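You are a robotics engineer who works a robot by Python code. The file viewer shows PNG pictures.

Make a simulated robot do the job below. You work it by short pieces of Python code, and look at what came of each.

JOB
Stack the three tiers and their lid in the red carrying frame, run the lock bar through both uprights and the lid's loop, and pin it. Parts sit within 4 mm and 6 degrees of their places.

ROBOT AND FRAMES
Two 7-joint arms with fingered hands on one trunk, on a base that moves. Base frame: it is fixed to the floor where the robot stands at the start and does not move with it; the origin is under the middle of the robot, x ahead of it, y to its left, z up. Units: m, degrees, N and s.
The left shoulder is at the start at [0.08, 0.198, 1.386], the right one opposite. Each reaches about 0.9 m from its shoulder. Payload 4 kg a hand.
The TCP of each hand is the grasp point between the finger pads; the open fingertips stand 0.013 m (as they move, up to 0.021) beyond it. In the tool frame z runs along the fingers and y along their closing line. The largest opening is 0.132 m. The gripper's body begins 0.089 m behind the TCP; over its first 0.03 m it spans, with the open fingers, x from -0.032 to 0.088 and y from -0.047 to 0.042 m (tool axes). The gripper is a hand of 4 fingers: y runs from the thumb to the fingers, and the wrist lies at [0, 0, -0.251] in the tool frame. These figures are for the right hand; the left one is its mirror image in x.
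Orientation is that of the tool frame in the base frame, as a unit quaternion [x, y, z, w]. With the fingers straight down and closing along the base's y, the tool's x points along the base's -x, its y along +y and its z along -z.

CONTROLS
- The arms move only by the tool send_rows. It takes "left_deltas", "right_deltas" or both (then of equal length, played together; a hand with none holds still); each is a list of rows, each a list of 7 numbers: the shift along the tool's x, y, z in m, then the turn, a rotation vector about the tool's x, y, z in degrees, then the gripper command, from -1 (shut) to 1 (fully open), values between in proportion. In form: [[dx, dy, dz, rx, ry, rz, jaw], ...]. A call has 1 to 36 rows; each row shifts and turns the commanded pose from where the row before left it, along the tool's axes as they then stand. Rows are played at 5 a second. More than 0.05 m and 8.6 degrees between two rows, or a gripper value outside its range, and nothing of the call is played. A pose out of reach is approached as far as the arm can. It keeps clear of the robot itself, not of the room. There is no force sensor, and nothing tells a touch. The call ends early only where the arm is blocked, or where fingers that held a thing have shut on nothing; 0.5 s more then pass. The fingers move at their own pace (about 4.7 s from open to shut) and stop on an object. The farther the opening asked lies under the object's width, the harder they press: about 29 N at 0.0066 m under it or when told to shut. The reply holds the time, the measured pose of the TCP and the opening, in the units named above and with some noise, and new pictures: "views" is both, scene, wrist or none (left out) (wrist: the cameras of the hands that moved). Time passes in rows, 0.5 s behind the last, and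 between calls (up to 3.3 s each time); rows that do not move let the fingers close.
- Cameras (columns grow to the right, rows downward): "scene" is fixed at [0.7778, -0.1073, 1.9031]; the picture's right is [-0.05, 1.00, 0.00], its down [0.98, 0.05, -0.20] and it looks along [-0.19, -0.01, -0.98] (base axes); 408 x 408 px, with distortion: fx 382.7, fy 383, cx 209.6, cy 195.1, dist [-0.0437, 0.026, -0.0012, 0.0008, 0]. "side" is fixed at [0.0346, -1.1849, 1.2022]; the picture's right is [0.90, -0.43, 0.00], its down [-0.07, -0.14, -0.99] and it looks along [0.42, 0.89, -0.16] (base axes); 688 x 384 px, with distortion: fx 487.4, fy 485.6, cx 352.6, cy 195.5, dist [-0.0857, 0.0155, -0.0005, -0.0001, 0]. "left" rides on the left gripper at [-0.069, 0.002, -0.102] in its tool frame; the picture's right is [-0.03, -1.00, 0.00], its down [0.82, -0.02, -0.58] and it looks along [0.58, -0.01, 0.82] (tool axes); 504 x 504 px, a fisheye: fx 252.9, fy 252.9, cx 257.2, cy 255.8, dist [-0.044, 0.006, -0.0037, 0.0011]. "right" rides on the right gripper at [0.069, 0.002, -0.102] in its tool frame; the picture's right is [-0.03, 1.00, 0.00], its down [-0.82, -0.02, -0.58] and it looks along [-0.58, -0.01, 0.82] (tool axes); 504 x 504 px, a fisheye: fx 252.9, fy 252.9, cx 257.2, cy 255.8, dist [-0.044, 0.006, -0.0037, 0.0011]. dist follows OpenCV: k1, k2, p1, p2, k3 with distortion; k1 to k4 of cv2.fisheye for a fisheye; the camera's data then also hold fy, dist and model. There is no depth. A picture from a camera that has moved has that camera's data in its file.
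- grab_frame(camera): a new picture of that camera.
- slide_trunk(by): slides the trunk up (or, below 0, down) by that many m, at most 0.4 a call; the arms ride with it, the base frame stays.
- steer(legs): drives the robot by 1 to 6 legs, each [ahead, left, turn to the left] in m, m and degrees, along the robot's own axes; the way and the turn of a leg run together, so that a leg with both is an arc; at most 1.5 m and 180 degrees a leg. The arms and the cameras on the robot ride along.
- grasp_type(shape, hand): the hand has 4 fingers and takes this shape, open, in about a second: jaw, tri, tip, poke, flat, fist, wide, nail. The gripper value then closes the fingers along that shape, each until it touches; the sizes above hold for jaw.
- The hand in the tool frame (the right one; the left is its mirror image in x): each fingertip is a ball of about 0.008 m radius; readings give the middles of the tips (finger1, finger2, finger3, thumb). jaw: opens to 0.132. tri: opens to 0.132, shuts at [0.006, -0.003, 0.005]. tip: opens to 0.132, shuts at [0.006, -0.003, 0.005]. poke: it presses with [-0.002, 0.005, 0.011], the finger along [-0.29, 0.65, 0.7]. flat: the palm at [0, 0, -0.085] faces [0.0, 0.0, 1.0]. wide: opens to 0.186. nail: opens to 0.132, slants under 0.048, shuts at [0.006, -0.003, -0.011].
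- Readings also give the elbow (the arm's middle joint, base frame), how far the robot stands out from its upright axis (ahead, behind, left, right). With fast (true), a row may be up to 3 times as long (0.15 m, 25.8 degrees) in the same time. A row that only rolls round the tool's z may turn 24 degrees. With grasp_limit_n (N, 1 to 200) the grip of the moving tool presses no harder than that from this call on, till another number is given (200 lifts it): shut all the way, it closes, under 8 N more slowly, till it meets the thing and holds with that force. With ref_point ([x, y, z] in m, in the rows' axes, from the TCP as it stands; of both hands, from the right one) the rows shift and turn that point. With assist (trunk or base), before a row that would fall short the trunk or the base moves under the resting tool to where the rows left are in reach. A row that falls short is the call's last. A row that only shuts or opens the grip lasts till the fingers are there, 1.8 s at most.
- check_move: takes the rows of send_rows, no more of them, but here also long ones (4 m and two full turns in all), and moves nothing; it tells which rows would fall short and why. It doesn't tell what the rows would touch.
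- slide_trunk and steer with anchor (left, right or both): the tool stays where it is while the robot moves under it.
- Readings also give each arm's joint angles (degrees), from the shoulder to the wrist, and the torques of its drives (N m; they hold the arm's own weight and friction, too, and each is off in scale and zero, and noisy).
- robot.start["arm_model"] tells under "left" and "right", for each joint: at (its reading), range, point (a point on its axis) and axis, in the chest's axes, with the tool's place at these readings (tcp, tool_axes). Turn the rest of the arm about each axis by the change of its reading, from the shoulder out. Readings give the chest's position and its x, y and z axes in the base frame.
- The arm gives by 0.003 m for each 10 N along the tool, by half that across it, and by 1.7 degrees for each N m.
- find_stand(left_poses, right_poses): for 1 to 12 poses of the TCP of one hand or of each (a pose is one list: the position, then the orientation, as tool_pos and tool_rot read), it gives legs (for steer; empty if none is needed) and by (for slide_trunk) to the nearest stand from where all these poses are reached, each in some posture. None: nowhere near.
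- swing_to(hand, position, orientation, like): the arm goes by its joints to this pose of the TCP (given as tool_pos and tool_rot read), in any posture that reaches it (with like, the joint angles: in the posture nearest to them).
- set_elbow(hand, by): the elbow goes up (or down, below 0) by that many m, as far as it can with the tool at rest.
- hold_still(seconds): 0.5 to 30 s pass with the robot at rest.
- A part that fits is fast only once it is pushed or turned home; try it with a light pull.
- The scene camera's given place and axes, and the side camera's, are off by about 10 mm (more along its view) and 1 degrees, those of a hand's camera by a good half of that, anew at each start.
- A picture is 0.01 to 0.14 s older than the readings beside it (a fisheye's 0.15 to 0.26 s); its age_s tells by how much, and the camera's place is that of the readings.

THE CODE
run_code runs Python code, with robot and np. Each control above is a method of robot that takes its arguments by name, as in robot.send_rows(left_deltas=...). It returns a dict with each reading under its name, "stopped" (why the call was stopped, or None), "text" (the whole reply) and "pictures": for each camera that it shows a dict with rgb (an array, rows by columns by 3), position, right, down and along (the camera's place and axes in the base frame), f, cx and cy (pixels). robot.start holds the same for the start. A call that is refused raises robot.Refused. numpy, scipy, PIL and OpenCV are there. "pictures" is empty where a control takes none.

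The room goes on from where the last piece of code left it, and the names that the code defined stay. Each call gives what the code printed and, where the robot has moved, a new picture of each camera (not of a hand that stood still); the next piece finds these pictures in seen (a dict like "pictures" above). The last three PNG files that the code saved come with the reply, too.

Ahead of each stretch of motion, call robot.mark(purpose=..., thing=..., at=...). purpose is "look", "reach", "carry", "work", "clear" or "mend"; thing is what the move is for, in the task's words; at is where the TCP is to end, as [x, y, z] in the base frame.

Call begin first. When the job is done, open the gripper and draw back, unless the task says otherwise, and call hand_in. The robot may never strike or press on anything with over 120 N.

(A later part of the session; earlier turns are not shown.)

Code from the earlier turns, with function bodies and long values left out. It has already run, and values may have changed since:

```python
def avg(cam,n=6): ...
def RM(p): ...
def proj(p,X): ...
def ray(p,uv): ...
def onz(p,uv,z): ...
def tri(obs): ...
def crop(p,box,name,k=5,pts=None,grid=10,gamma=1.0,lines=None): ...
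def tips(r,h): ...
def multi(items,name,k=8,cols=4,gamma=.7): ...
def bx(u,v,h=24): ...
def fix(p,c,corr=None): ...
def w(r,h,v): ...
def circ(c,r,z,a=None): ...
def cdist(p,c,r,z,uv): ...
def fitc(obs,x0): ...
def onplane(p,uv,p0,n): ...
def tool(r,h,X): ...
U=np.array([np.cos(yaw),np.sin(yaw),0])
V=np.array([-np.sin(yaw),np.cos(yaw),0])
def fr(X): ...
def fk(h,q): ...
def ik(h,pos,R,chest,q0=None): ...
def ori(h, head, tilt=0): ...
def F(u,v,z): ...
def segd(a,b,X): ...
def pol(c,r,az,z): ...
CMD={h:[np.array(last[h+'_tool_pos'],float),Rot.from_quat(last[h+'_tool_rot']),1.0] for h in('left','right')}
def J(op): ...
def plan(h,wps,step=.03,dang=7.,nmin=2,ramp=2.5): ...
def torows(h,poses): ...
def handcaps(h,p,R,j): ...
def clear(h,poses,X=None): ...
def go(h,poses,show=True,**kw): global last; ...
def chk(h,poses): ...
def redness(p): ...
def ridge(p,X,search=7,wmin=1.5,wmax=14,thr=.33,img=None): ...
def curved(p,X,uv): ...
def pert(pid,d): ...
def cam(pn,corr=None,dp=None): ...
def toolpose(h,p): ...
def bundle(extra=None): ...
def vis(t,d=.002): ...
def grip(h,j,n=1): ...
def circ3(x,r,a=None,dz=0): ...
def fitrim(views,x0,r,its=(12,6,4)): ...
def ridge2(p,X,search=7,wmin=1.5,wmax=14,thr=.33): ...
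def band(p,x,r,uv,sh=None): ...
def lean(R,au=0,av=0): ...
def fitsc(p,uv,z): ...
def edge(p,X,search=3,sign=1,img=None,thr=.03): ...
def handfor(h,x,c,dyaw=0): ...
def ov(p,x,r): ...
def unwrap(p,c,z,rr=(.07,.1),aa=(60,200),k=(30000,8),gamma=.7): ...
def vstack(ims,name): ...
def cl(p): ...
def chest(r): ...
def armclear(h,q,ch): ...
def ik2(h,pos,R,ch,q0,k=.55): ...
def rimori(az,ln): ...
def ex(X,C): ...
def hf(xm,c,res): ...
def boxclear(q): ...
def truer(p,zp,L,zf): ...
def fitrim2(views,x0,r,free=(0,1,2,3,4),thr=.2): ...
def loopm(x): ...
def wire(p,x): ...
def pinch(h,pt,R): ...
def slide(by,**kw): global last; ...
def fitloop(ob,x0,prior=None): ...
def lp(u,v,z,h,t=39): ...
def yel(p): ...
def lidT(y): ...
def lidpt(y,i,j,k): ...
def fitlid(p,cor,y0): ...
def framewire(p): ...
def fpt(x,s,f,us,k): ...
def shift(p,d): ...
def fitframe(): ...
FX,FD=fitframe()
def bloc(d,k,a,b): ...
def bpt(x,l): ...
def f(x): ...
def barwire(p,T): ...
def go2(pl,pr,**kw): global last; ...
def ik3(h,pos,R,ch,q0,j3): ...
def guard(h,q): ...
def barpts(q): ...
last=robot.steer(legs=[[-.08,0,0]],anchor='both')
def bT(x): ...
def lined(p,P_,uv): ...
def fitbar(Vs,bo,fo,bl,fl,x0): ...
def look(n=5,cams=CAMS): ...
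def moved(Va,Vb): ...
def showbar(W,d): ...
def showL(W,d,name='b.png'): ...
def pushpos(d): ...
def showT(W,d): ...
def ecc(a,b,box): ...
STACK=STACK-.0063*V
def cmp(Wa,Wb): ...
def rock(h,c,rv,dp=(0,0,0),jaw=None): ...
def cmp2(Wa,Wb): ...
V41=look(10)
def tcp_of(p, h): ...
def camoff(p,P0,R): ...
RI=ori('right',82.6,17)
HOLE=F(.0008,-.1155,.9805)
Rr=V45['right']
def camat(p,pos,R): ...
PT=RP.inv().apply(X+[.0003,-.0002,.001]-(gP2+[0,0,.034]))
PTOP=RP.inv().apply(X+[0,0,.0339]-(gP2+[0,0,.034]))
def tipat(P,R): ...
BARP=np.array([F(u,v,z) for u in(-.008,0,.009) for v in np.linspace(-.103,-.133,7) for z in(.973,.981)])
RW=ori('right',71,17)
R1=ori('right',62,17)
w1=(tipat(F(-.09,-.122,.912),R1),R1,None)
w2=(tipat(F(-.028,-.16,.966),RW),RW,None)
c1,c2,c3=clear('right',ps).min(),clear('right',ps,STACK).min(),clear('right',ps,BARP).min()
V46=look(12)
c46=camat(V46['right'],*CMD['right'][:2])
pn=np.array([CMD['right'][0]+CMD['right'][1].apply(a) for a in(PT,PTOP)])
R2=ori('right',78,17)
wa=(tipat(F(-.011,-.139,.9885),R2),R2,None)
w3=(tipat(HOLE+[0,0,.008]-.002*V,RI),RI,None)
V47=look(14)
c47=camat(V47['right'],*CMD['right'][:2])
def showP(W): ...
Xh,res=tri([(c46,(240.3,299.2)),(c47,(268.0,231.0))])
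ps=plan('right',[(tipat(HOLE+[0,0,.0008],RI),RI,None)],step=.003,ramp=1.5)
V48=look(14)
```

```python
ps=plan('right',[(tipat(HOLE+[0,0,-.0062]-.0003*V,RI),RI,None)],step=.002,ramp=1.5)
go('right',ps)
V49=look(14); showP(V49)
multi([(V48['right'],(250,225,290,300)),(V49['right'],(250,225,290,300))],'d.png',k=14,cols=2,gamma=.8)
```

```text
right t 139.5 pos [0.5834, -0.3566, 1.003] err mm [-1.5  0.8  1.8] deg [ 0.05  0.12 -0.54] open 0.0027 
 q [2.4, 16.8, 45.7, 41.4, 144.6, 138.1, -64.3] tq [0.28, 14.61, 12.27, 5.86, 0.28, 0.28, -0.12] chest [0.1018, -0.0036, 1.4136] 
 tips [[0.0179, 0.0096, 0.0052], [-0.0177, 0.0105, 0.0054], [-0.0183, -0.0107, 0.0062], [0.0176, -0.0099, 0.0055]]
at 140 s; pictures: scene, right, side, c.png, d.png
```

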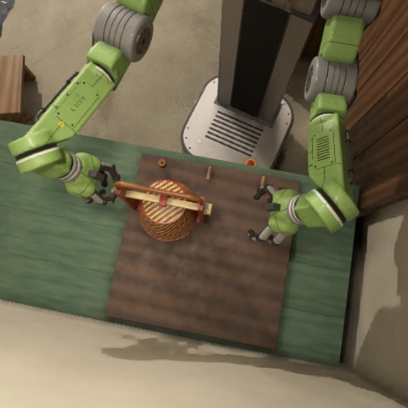

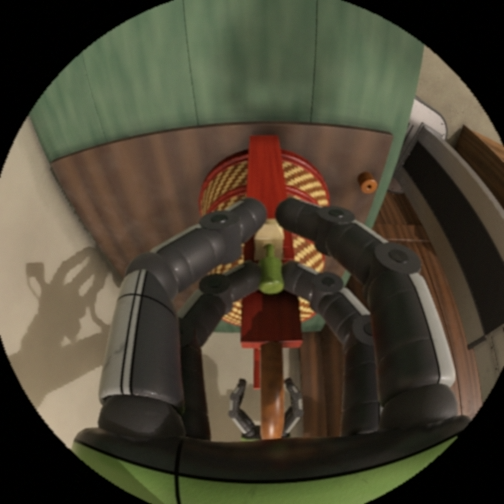

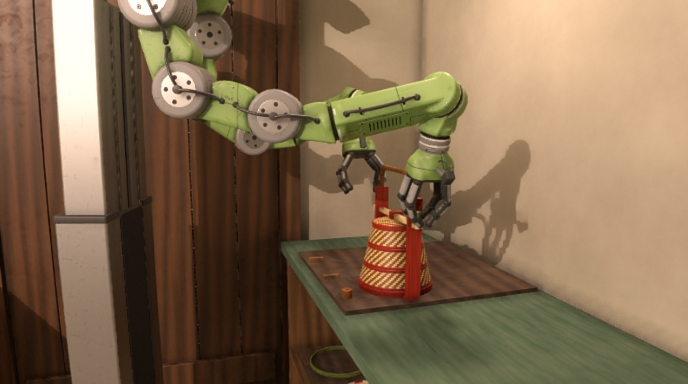

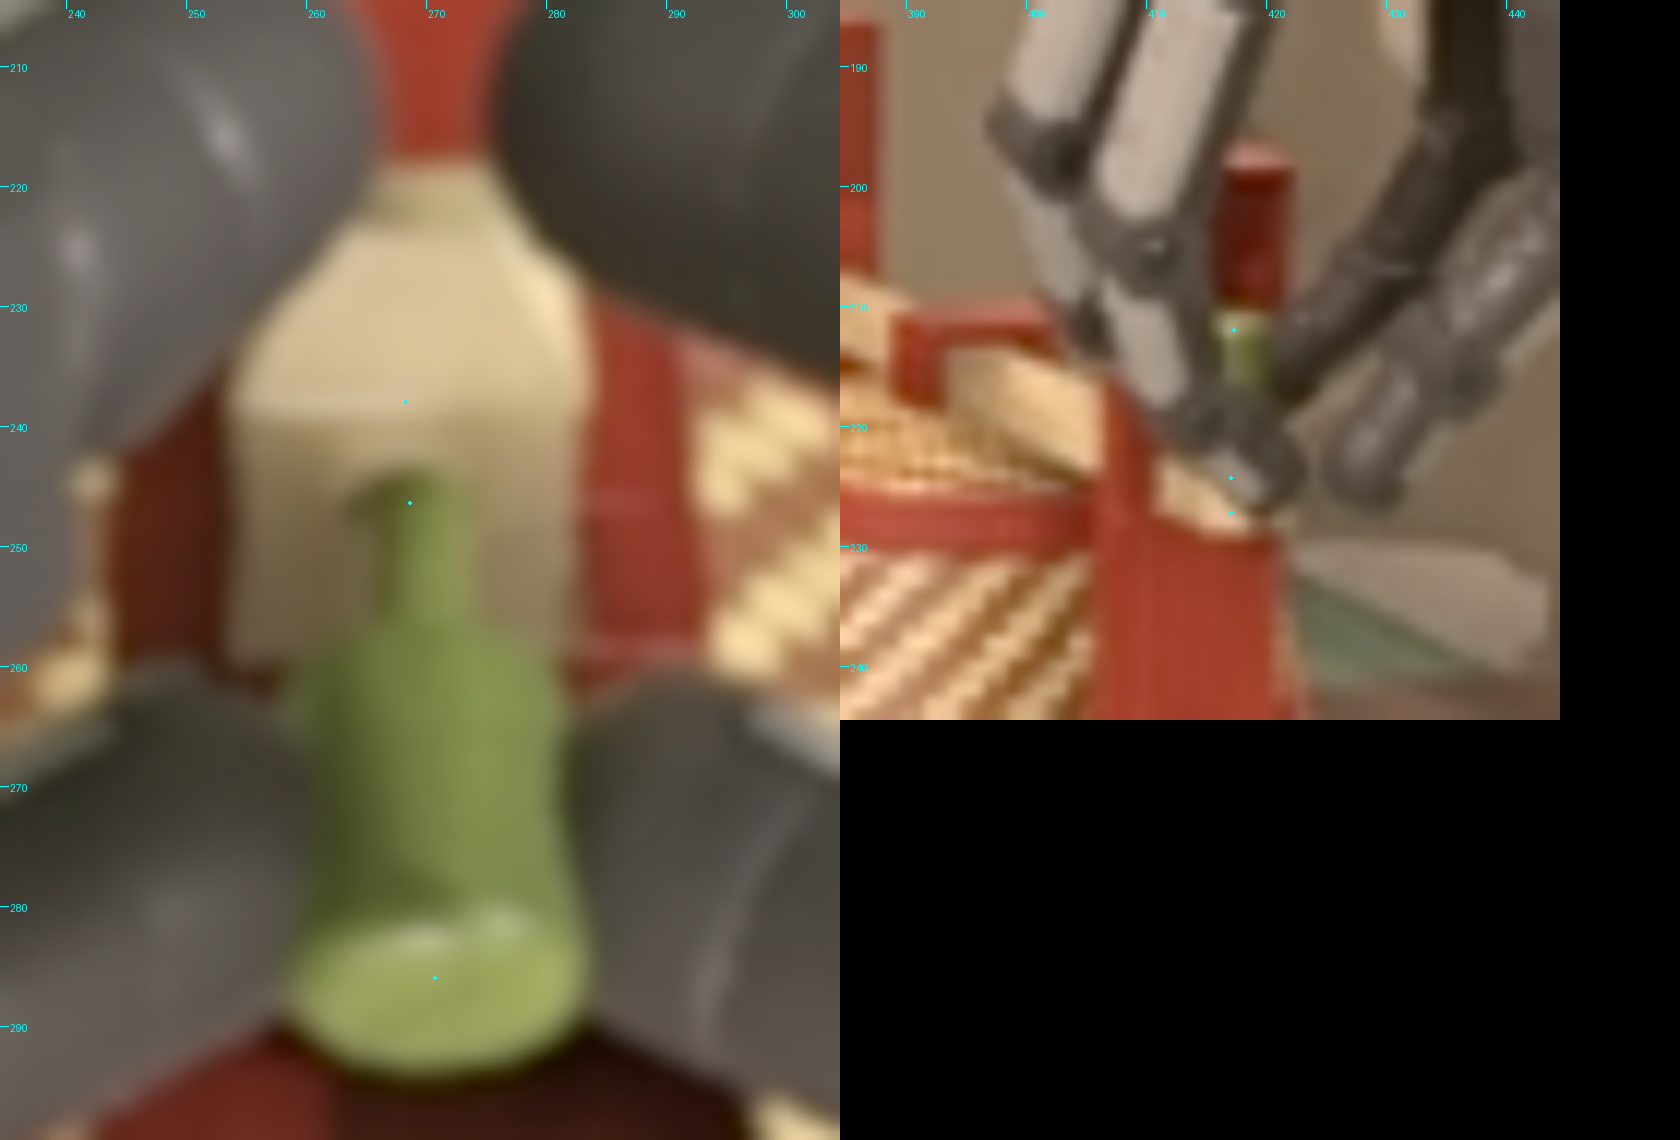

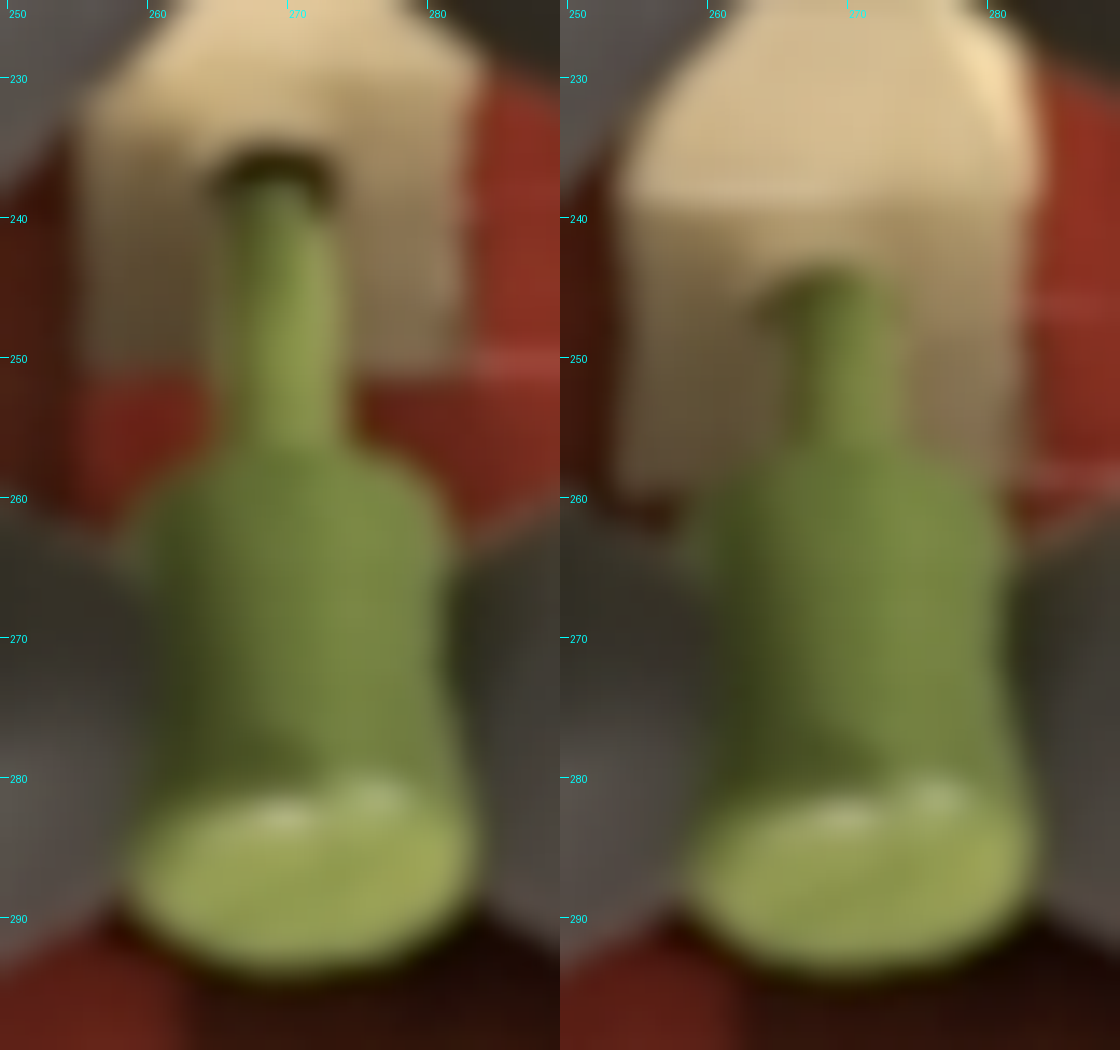

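```python
ps=plan('right',[(tipat(HOLE+[0,0,-.0178]-.0003*V+.0002*U,RI),RI,None)],step=.003,ramp=1.5)
go('right',ps)
V50=look(14); showP(V50)
multi([(V49['right'],(245,225,295,300)),(V50['right'],(245,225,295,300))],'d.png',k=14,cols=2,gamma=.8)
```

```text
right t 141.0 pos [0.5844, -0.3577, 0.99] err mm [-0.7 -0.2  0.4] deg [ 0.05  0.12 -0.54] open 0.0027 
 q [2.4, 17.1, 43.6, 41.8, 146.2, 135.8, -63.0] tq [0.16, 14.52, 12.07, 5.7, 0.22, 0.16, -0.09] chest [0.1017, -0.0036, 1.4136] 
 tips [[0.0179, 0.0096, 0.0052], [-0.0177, 0.0105, 0.0054], [-0.0183, -0.0107, 0.0062], [0.0176, -0.0099, 0.0055]]
at 141 s; pictures: scene, right, side, c.png, d.png
```

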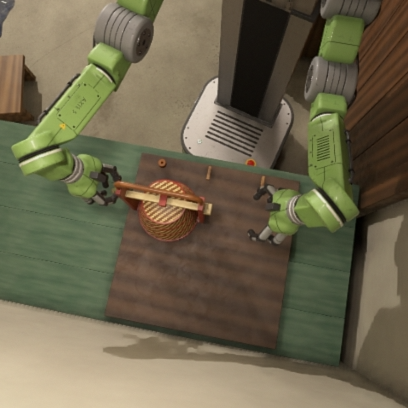

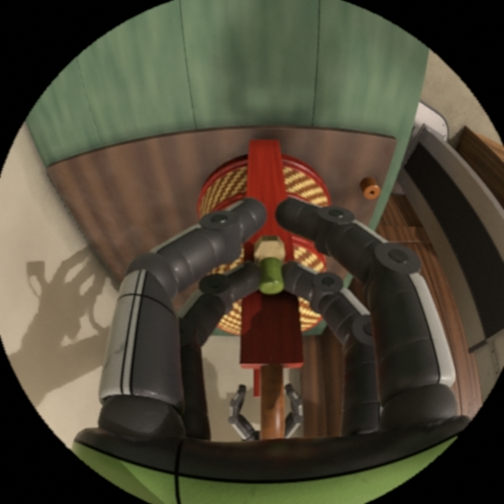

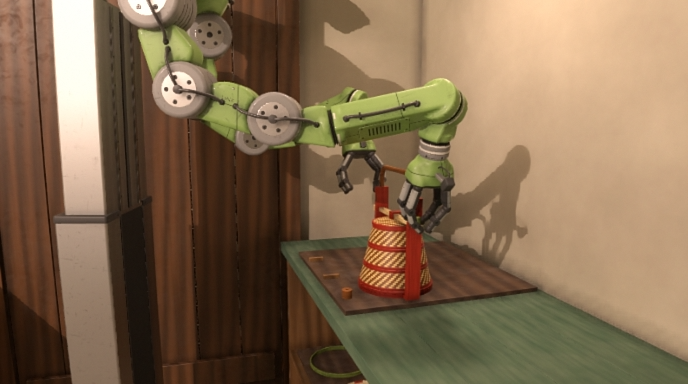

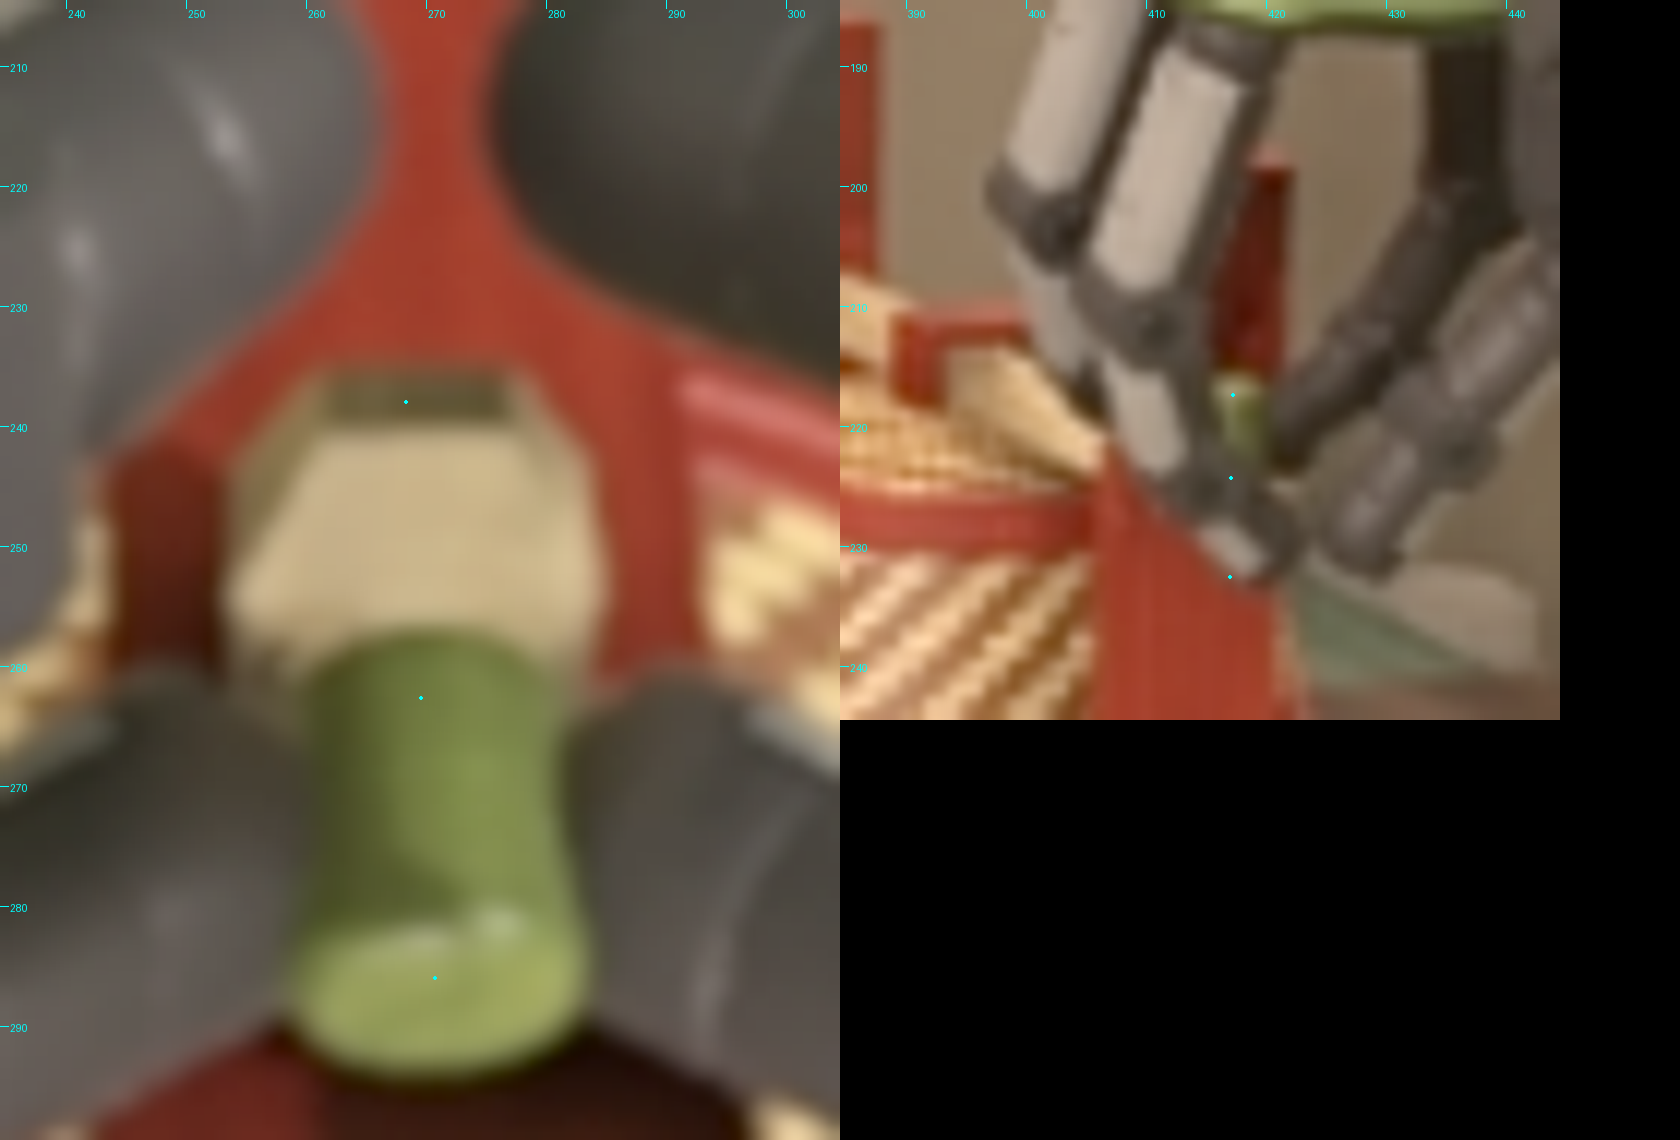

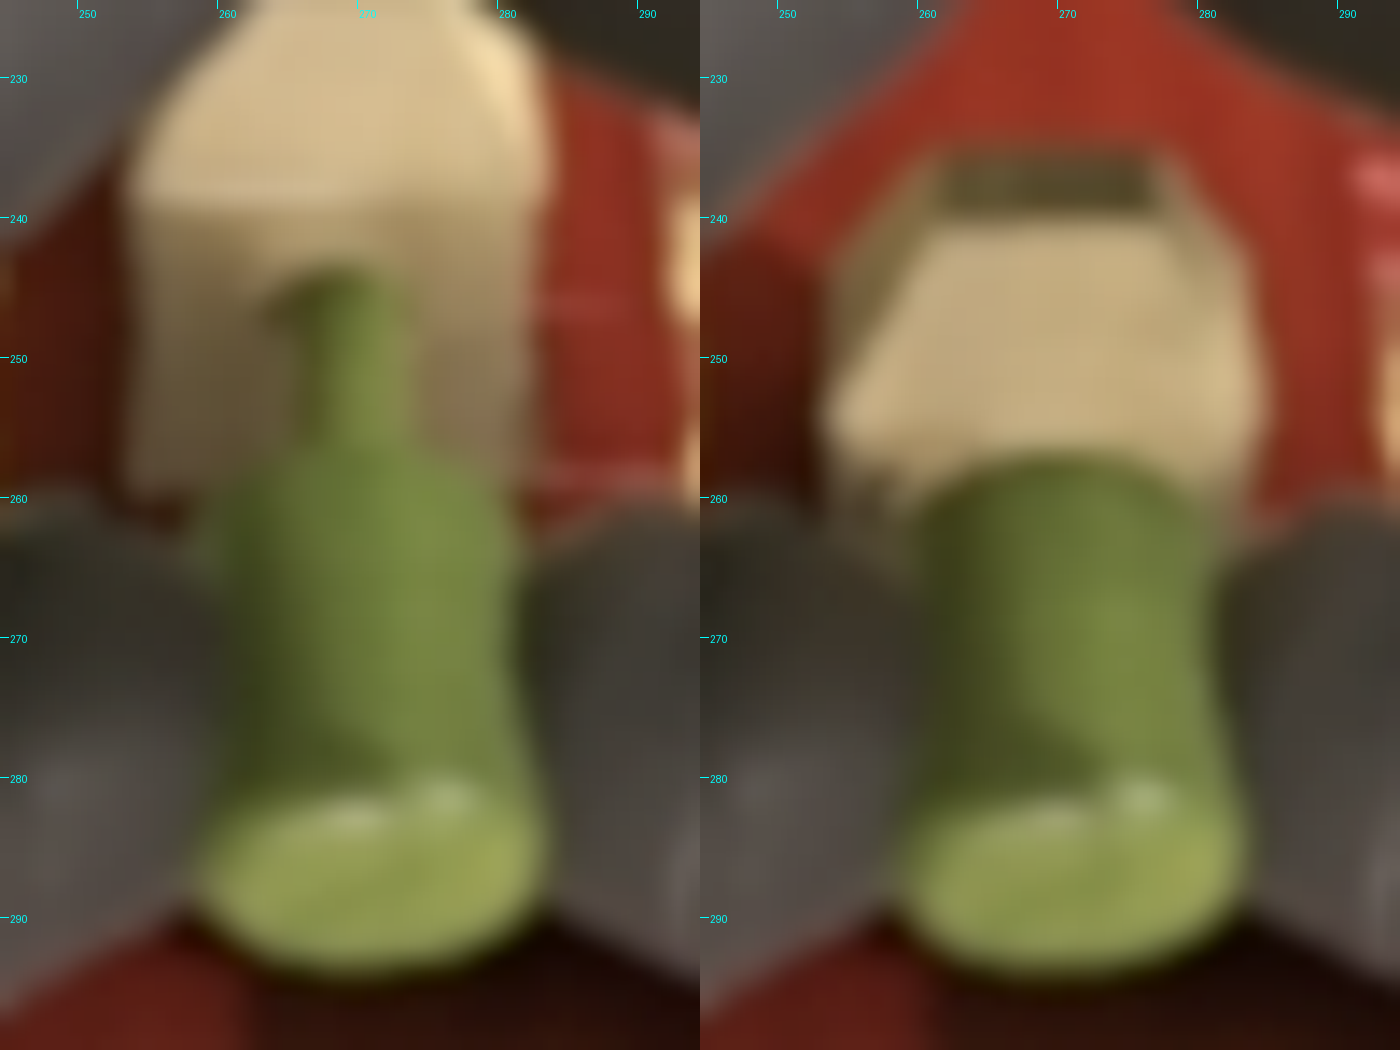

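```python
p0=CMD['right'][0]+[0,0,-.0011]
go('right',[(p0,RI,CMD['right'][2])],show=False)
V51=look(6,['right'])
pR=p0-.10*V-.045*U+np.array([0,0,.01])
robot.mark(purpose='clear',thing='pin',at=list(map(float,pR)))
go('right',[(p0,RI,J(.034))],show=False)
V52=look(6,['right'])
ps=plan('right',[(p0-.032*V+[0,0,.003],RI,J(.05)),(pR,ori('right',68,17),J(.075))],step=.025)
print(clear('right',ps).round(3),clear('right',ps,BARP).round(3))
multi([(W['right'],(235,225,305,305)) for W in (V50,V51,V52)],'d.png',k=9,cols=3,gamma=.8)
print(last['right_opening'],last['right_fingertips'])
if last['right_opening']>.028: go('right',ps)
V53=look(14)
multi([(V53['right'],(190,190,320,400)),(V53['side'],(345,160,450,305))],'c.png',k=7,cols=2,gamma=.7)
```

```text
[0.011 0.028 0.049 0.068 0.087 0.102 0.11 ] [0.009 0.015 0.03  0.047 0.064 0.078 0.085]
0.0305 [[0.0175, 0.0251, 0.0048], [-0.0178, 0.0147, 0.0009], [-0.0179, -0.0128, 0.0012], [0.0184, -0.0249, 0.0067]]
right t 145.1 pos [0.5255, -0.4499, 0.9976] err mm [-1.5  0.5 -0.9] deg [-0.02  0.36 -0.22] open 0.0754 
 q [15.3, 10.7, 49.2, 45.5, 143.1, 140.3, -63.9] tq [-0.09, 14.13, 11.86, 5.53, 0.2, 0.33, -0.13] chest [0.1015, -0.0039, 1.4136] 
 tips [[0.0184, 0.0449, 0.0059], [-0.019, 0.0448, 0.0052], [-0.0181, -0.0451, 0.0059], [0.0182, -0.0456, 0.0062]]
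at 145 s; pictures: scene, right, side, d.png, c.png
```

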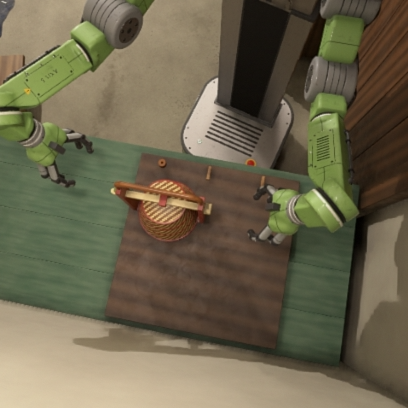

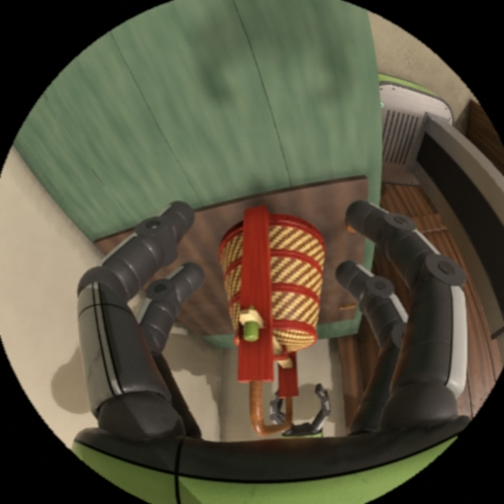

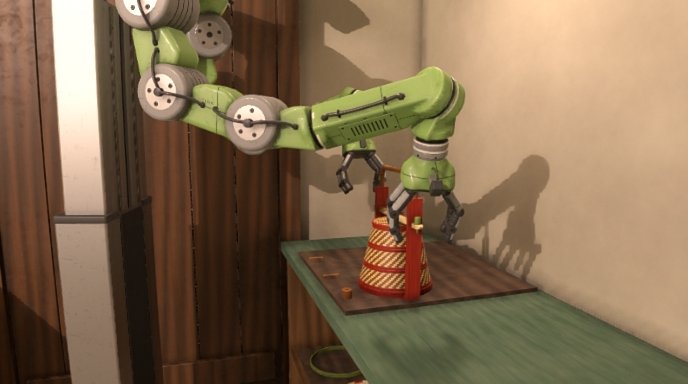

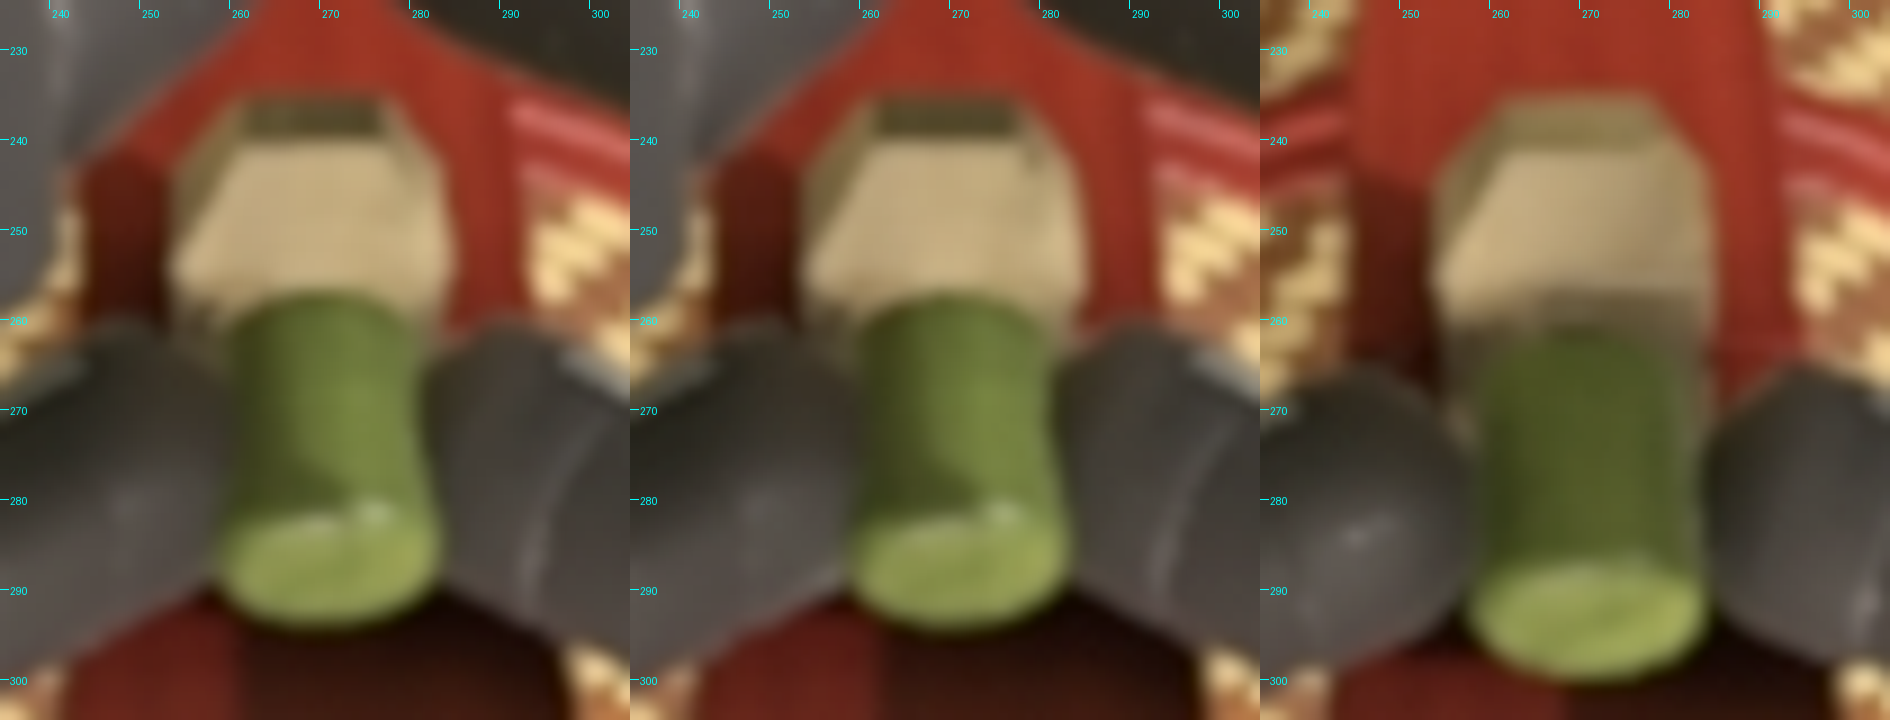

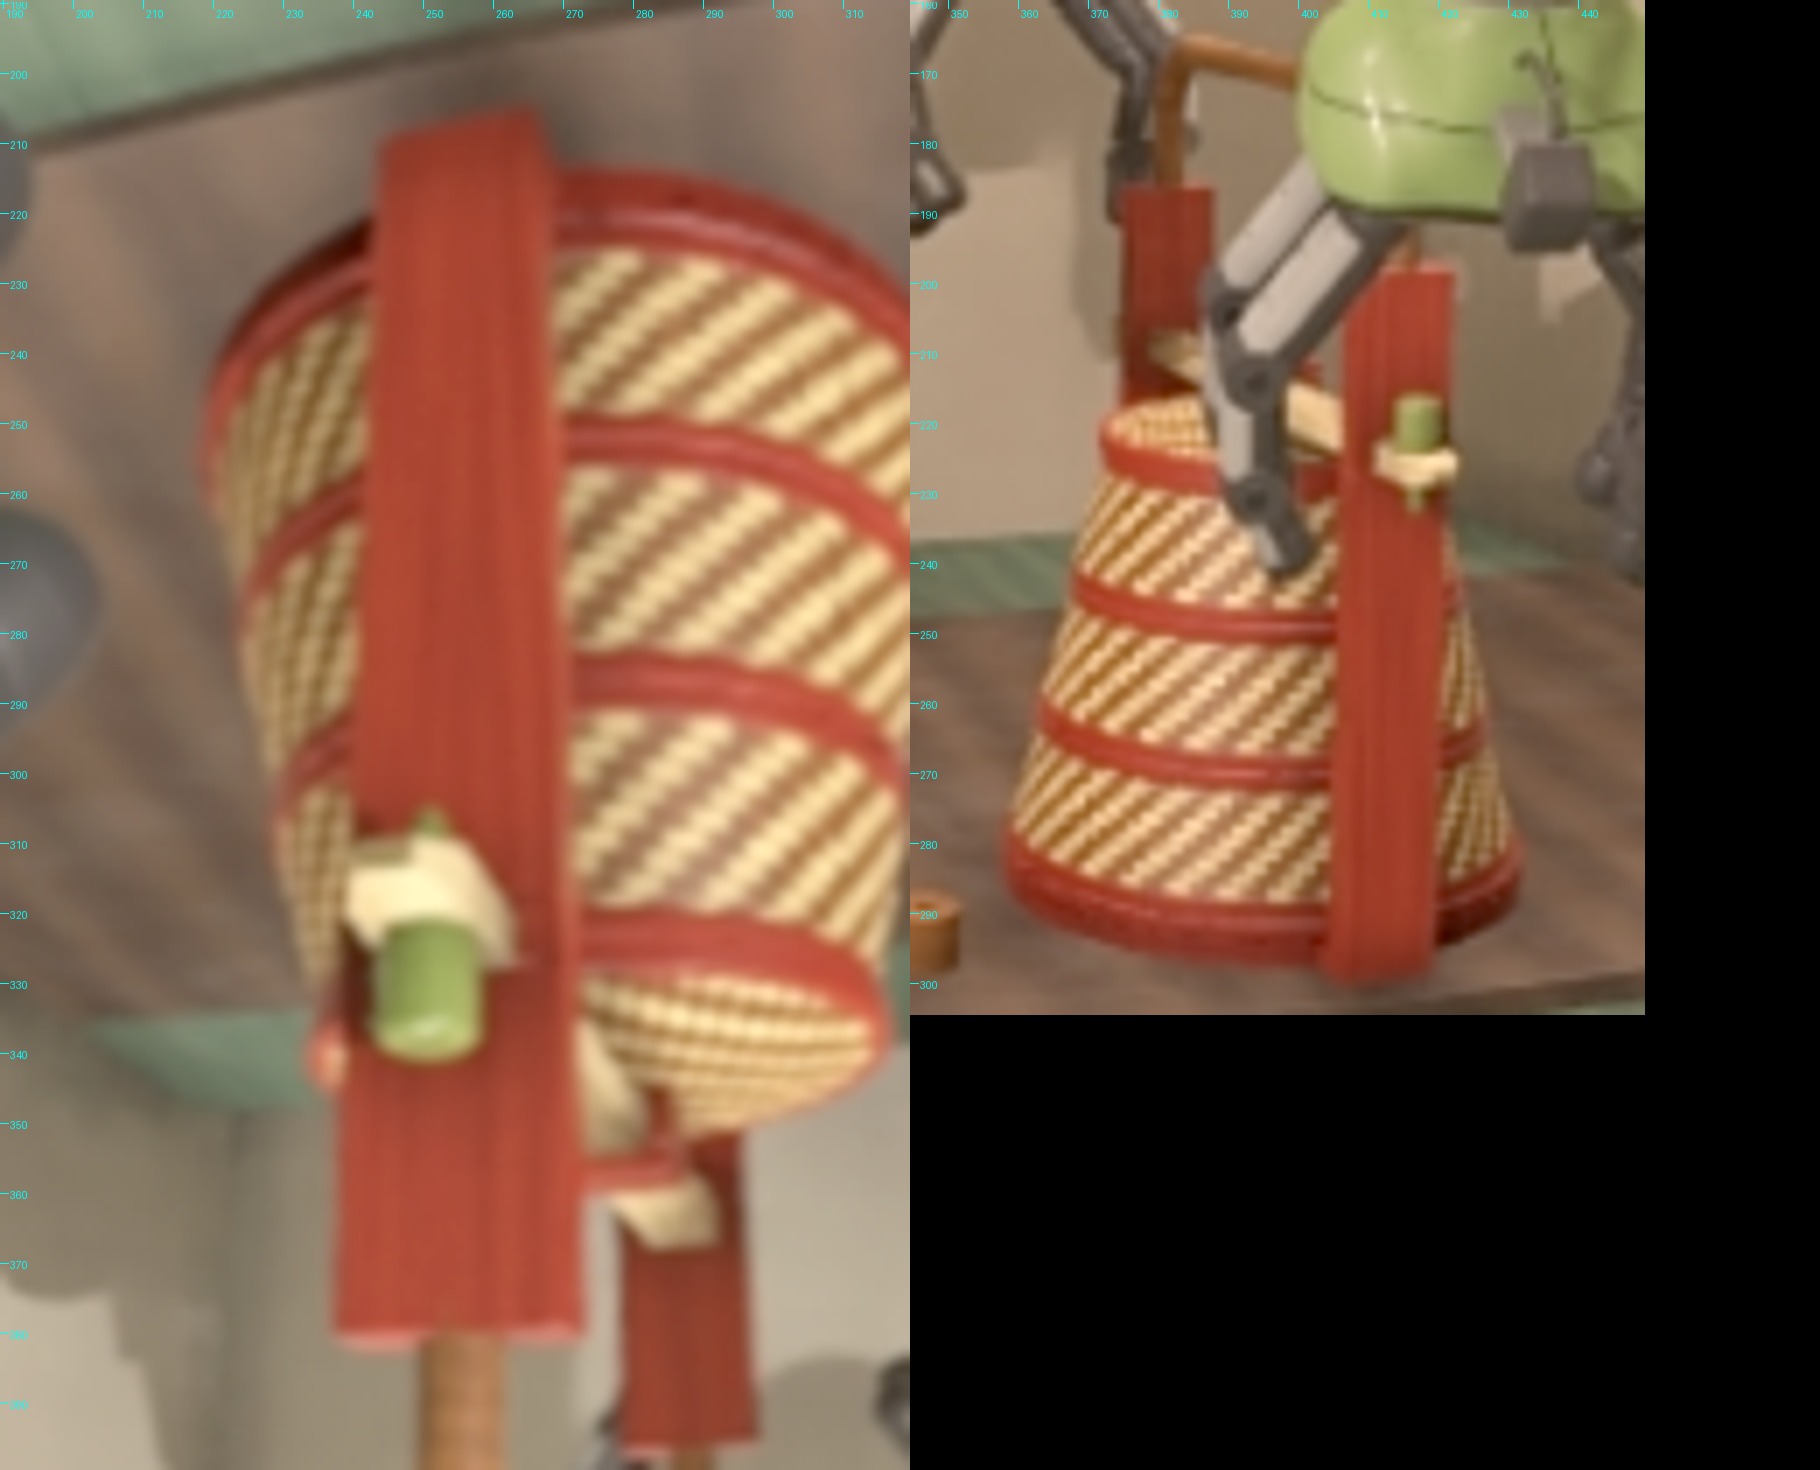

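```python
for b in [(150,230,190,246),(155,190,175,212),(195,192,214,216),(124,196,142,214)]: print('scene',b,ecc(V41['scene'],V53['scene'],b))
print('side',ecc(V41['side'],V53['side'],(400,280,436,302)),ecc(V41['side'],V53['side'],(354,250,385,296)))
c53=camat(V53['right'],*CMD['right'][:2])
for nm,px in [('top',(250.5,337.8)),('tip',(251,305))]: print(nm,fr(onplane(c53,px,HOLE,V)).round(4))
sd=shift(V53['side'],FD['sd'])
for nm,px in [('top',(417.1,216.7)),('tip',(416.7,232.3))]: print(nm,fr(onplane(sd,px,HOLE,V)).round(4))
multi([(V53['side'],(402,208,432,240)),(V53['right'],(230,298,272,346))],'a.png',k=18,cols=2,gamma=.8)
multi([(V53['scene'],(100,170,225,250)),(V53['left'],(190,175,315,360))],'b.png',k=7,cols=2,gamma=.75)
for h in('left','right'): print(h,clear(h,[CMD[h]]),clear(h,[CMD[h]],BARP))
```

```text
scene (150, 230, 190, 246) [-0.07  0.08  0.99]
scene (155, 190, 175, 212) [ 0.28 -0.23  0.97]
scene (195, 192, 214, 216) [-0.05 -0.17  0.99]
scene (124, 196, 142, 214) [-0.18  0.04  1.  ]
side [ 0.14 -0.07  0.99] [-0.05  0.03  0.99]
top [[ 0.0018 -0.1155  0.996 ]]
tip [[ 0.0017 -0.1155  0.9621]]
top [[-0.0003 -0.1155  0.9968]]
tip [[-0.0001 -0.1155  0.963 ]]
left [0.1113] [0.3181]
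right [0.1098] [0.0846]
at 145 s; pictures: a.png, b.png
```

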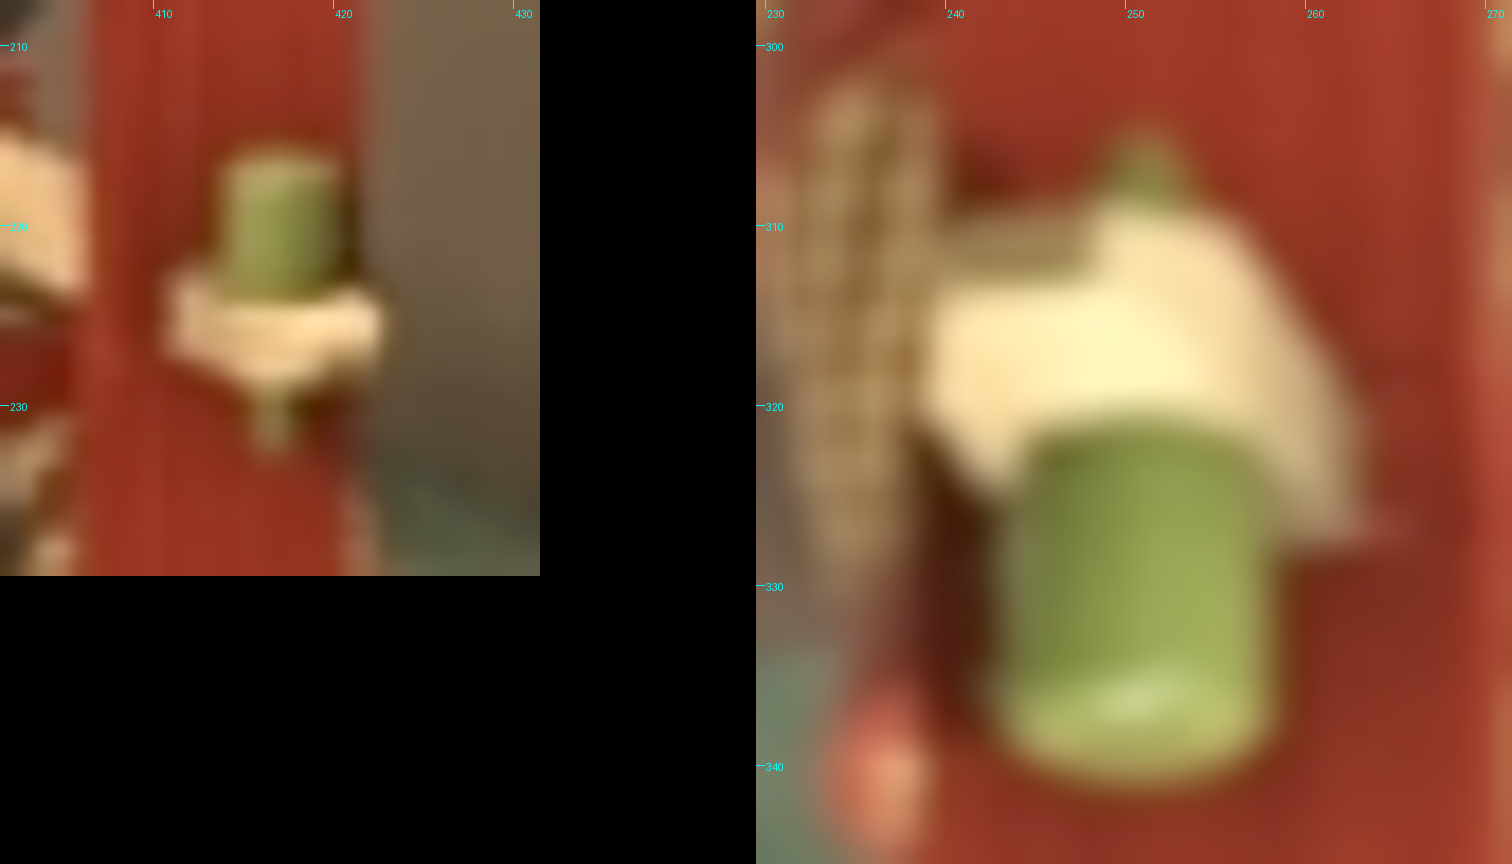

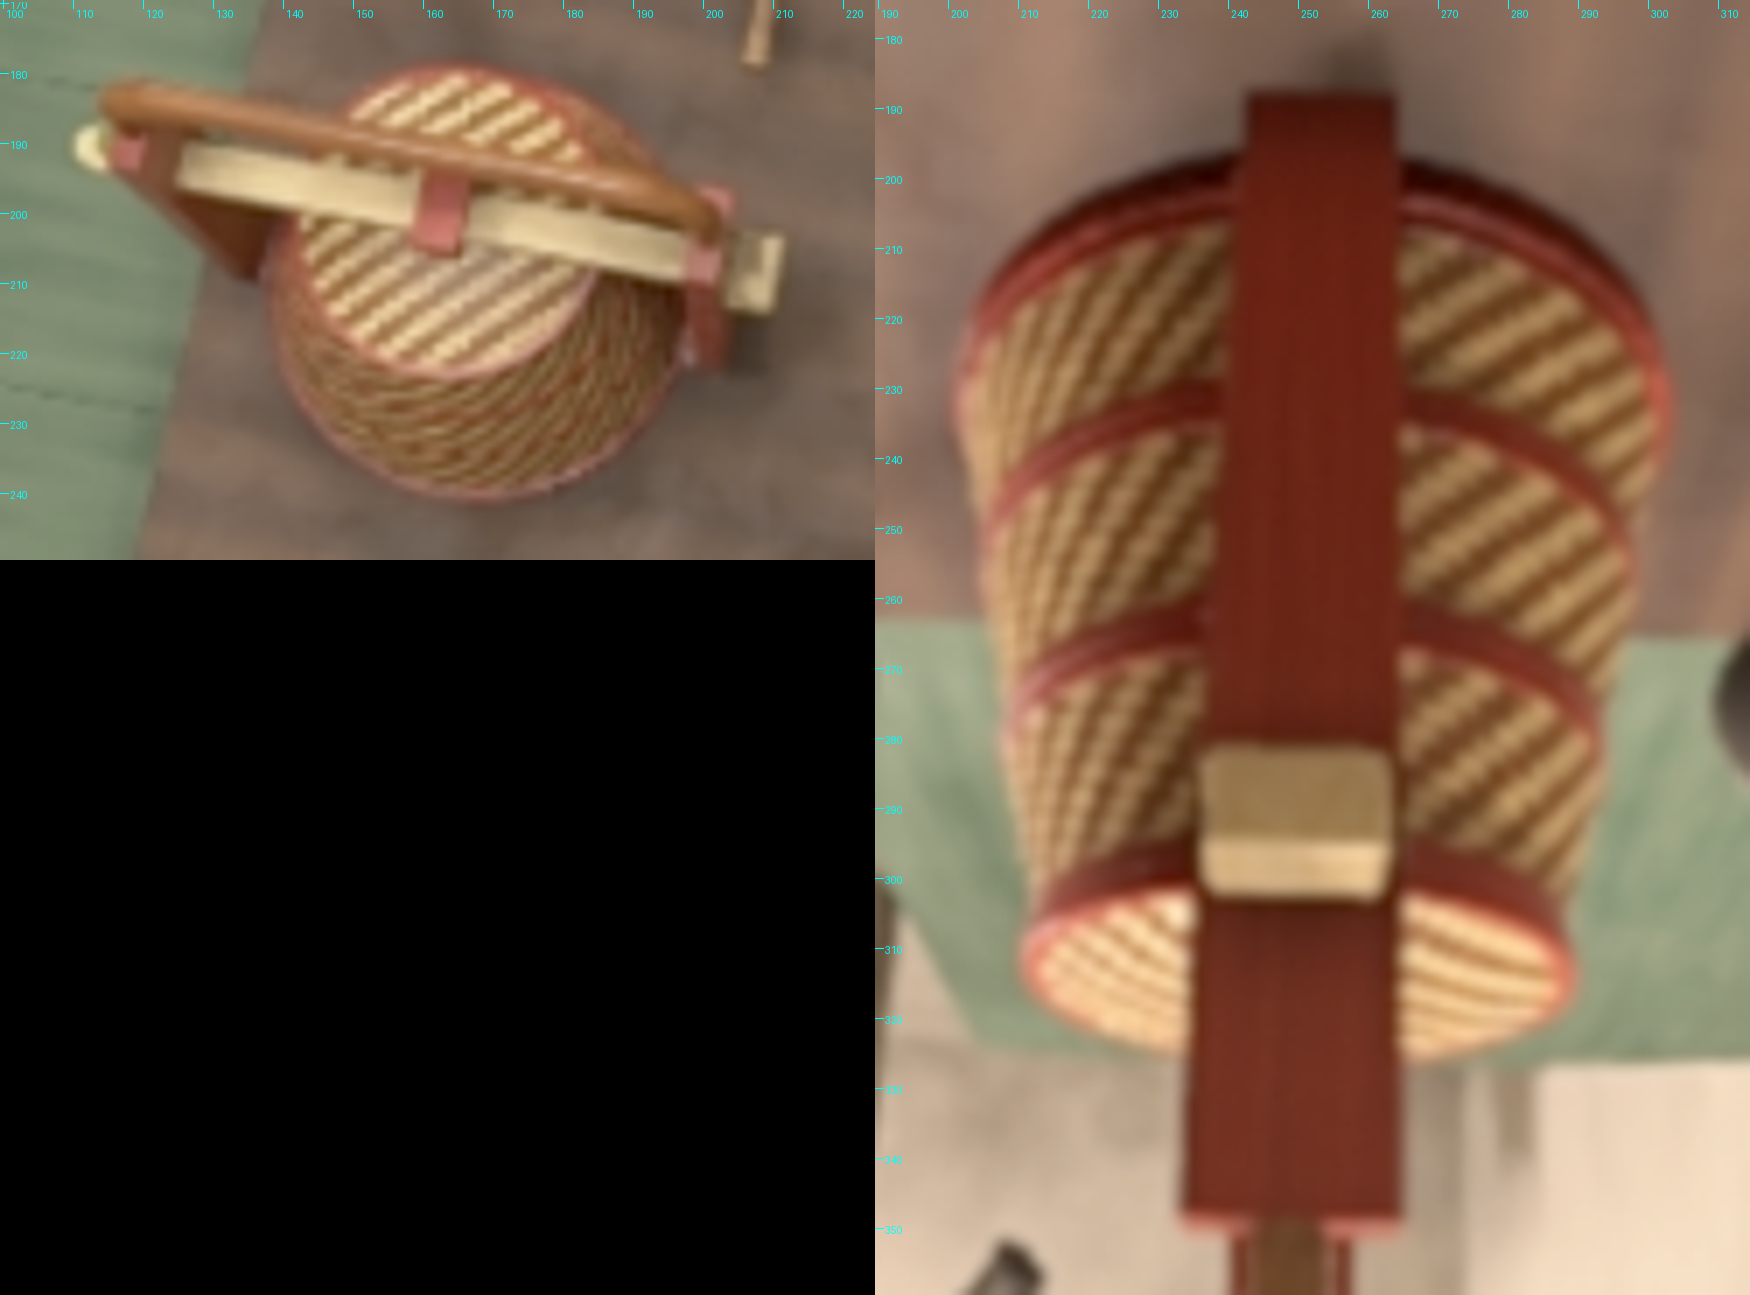

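Request:
hand_in()

```text
Handed in.
```

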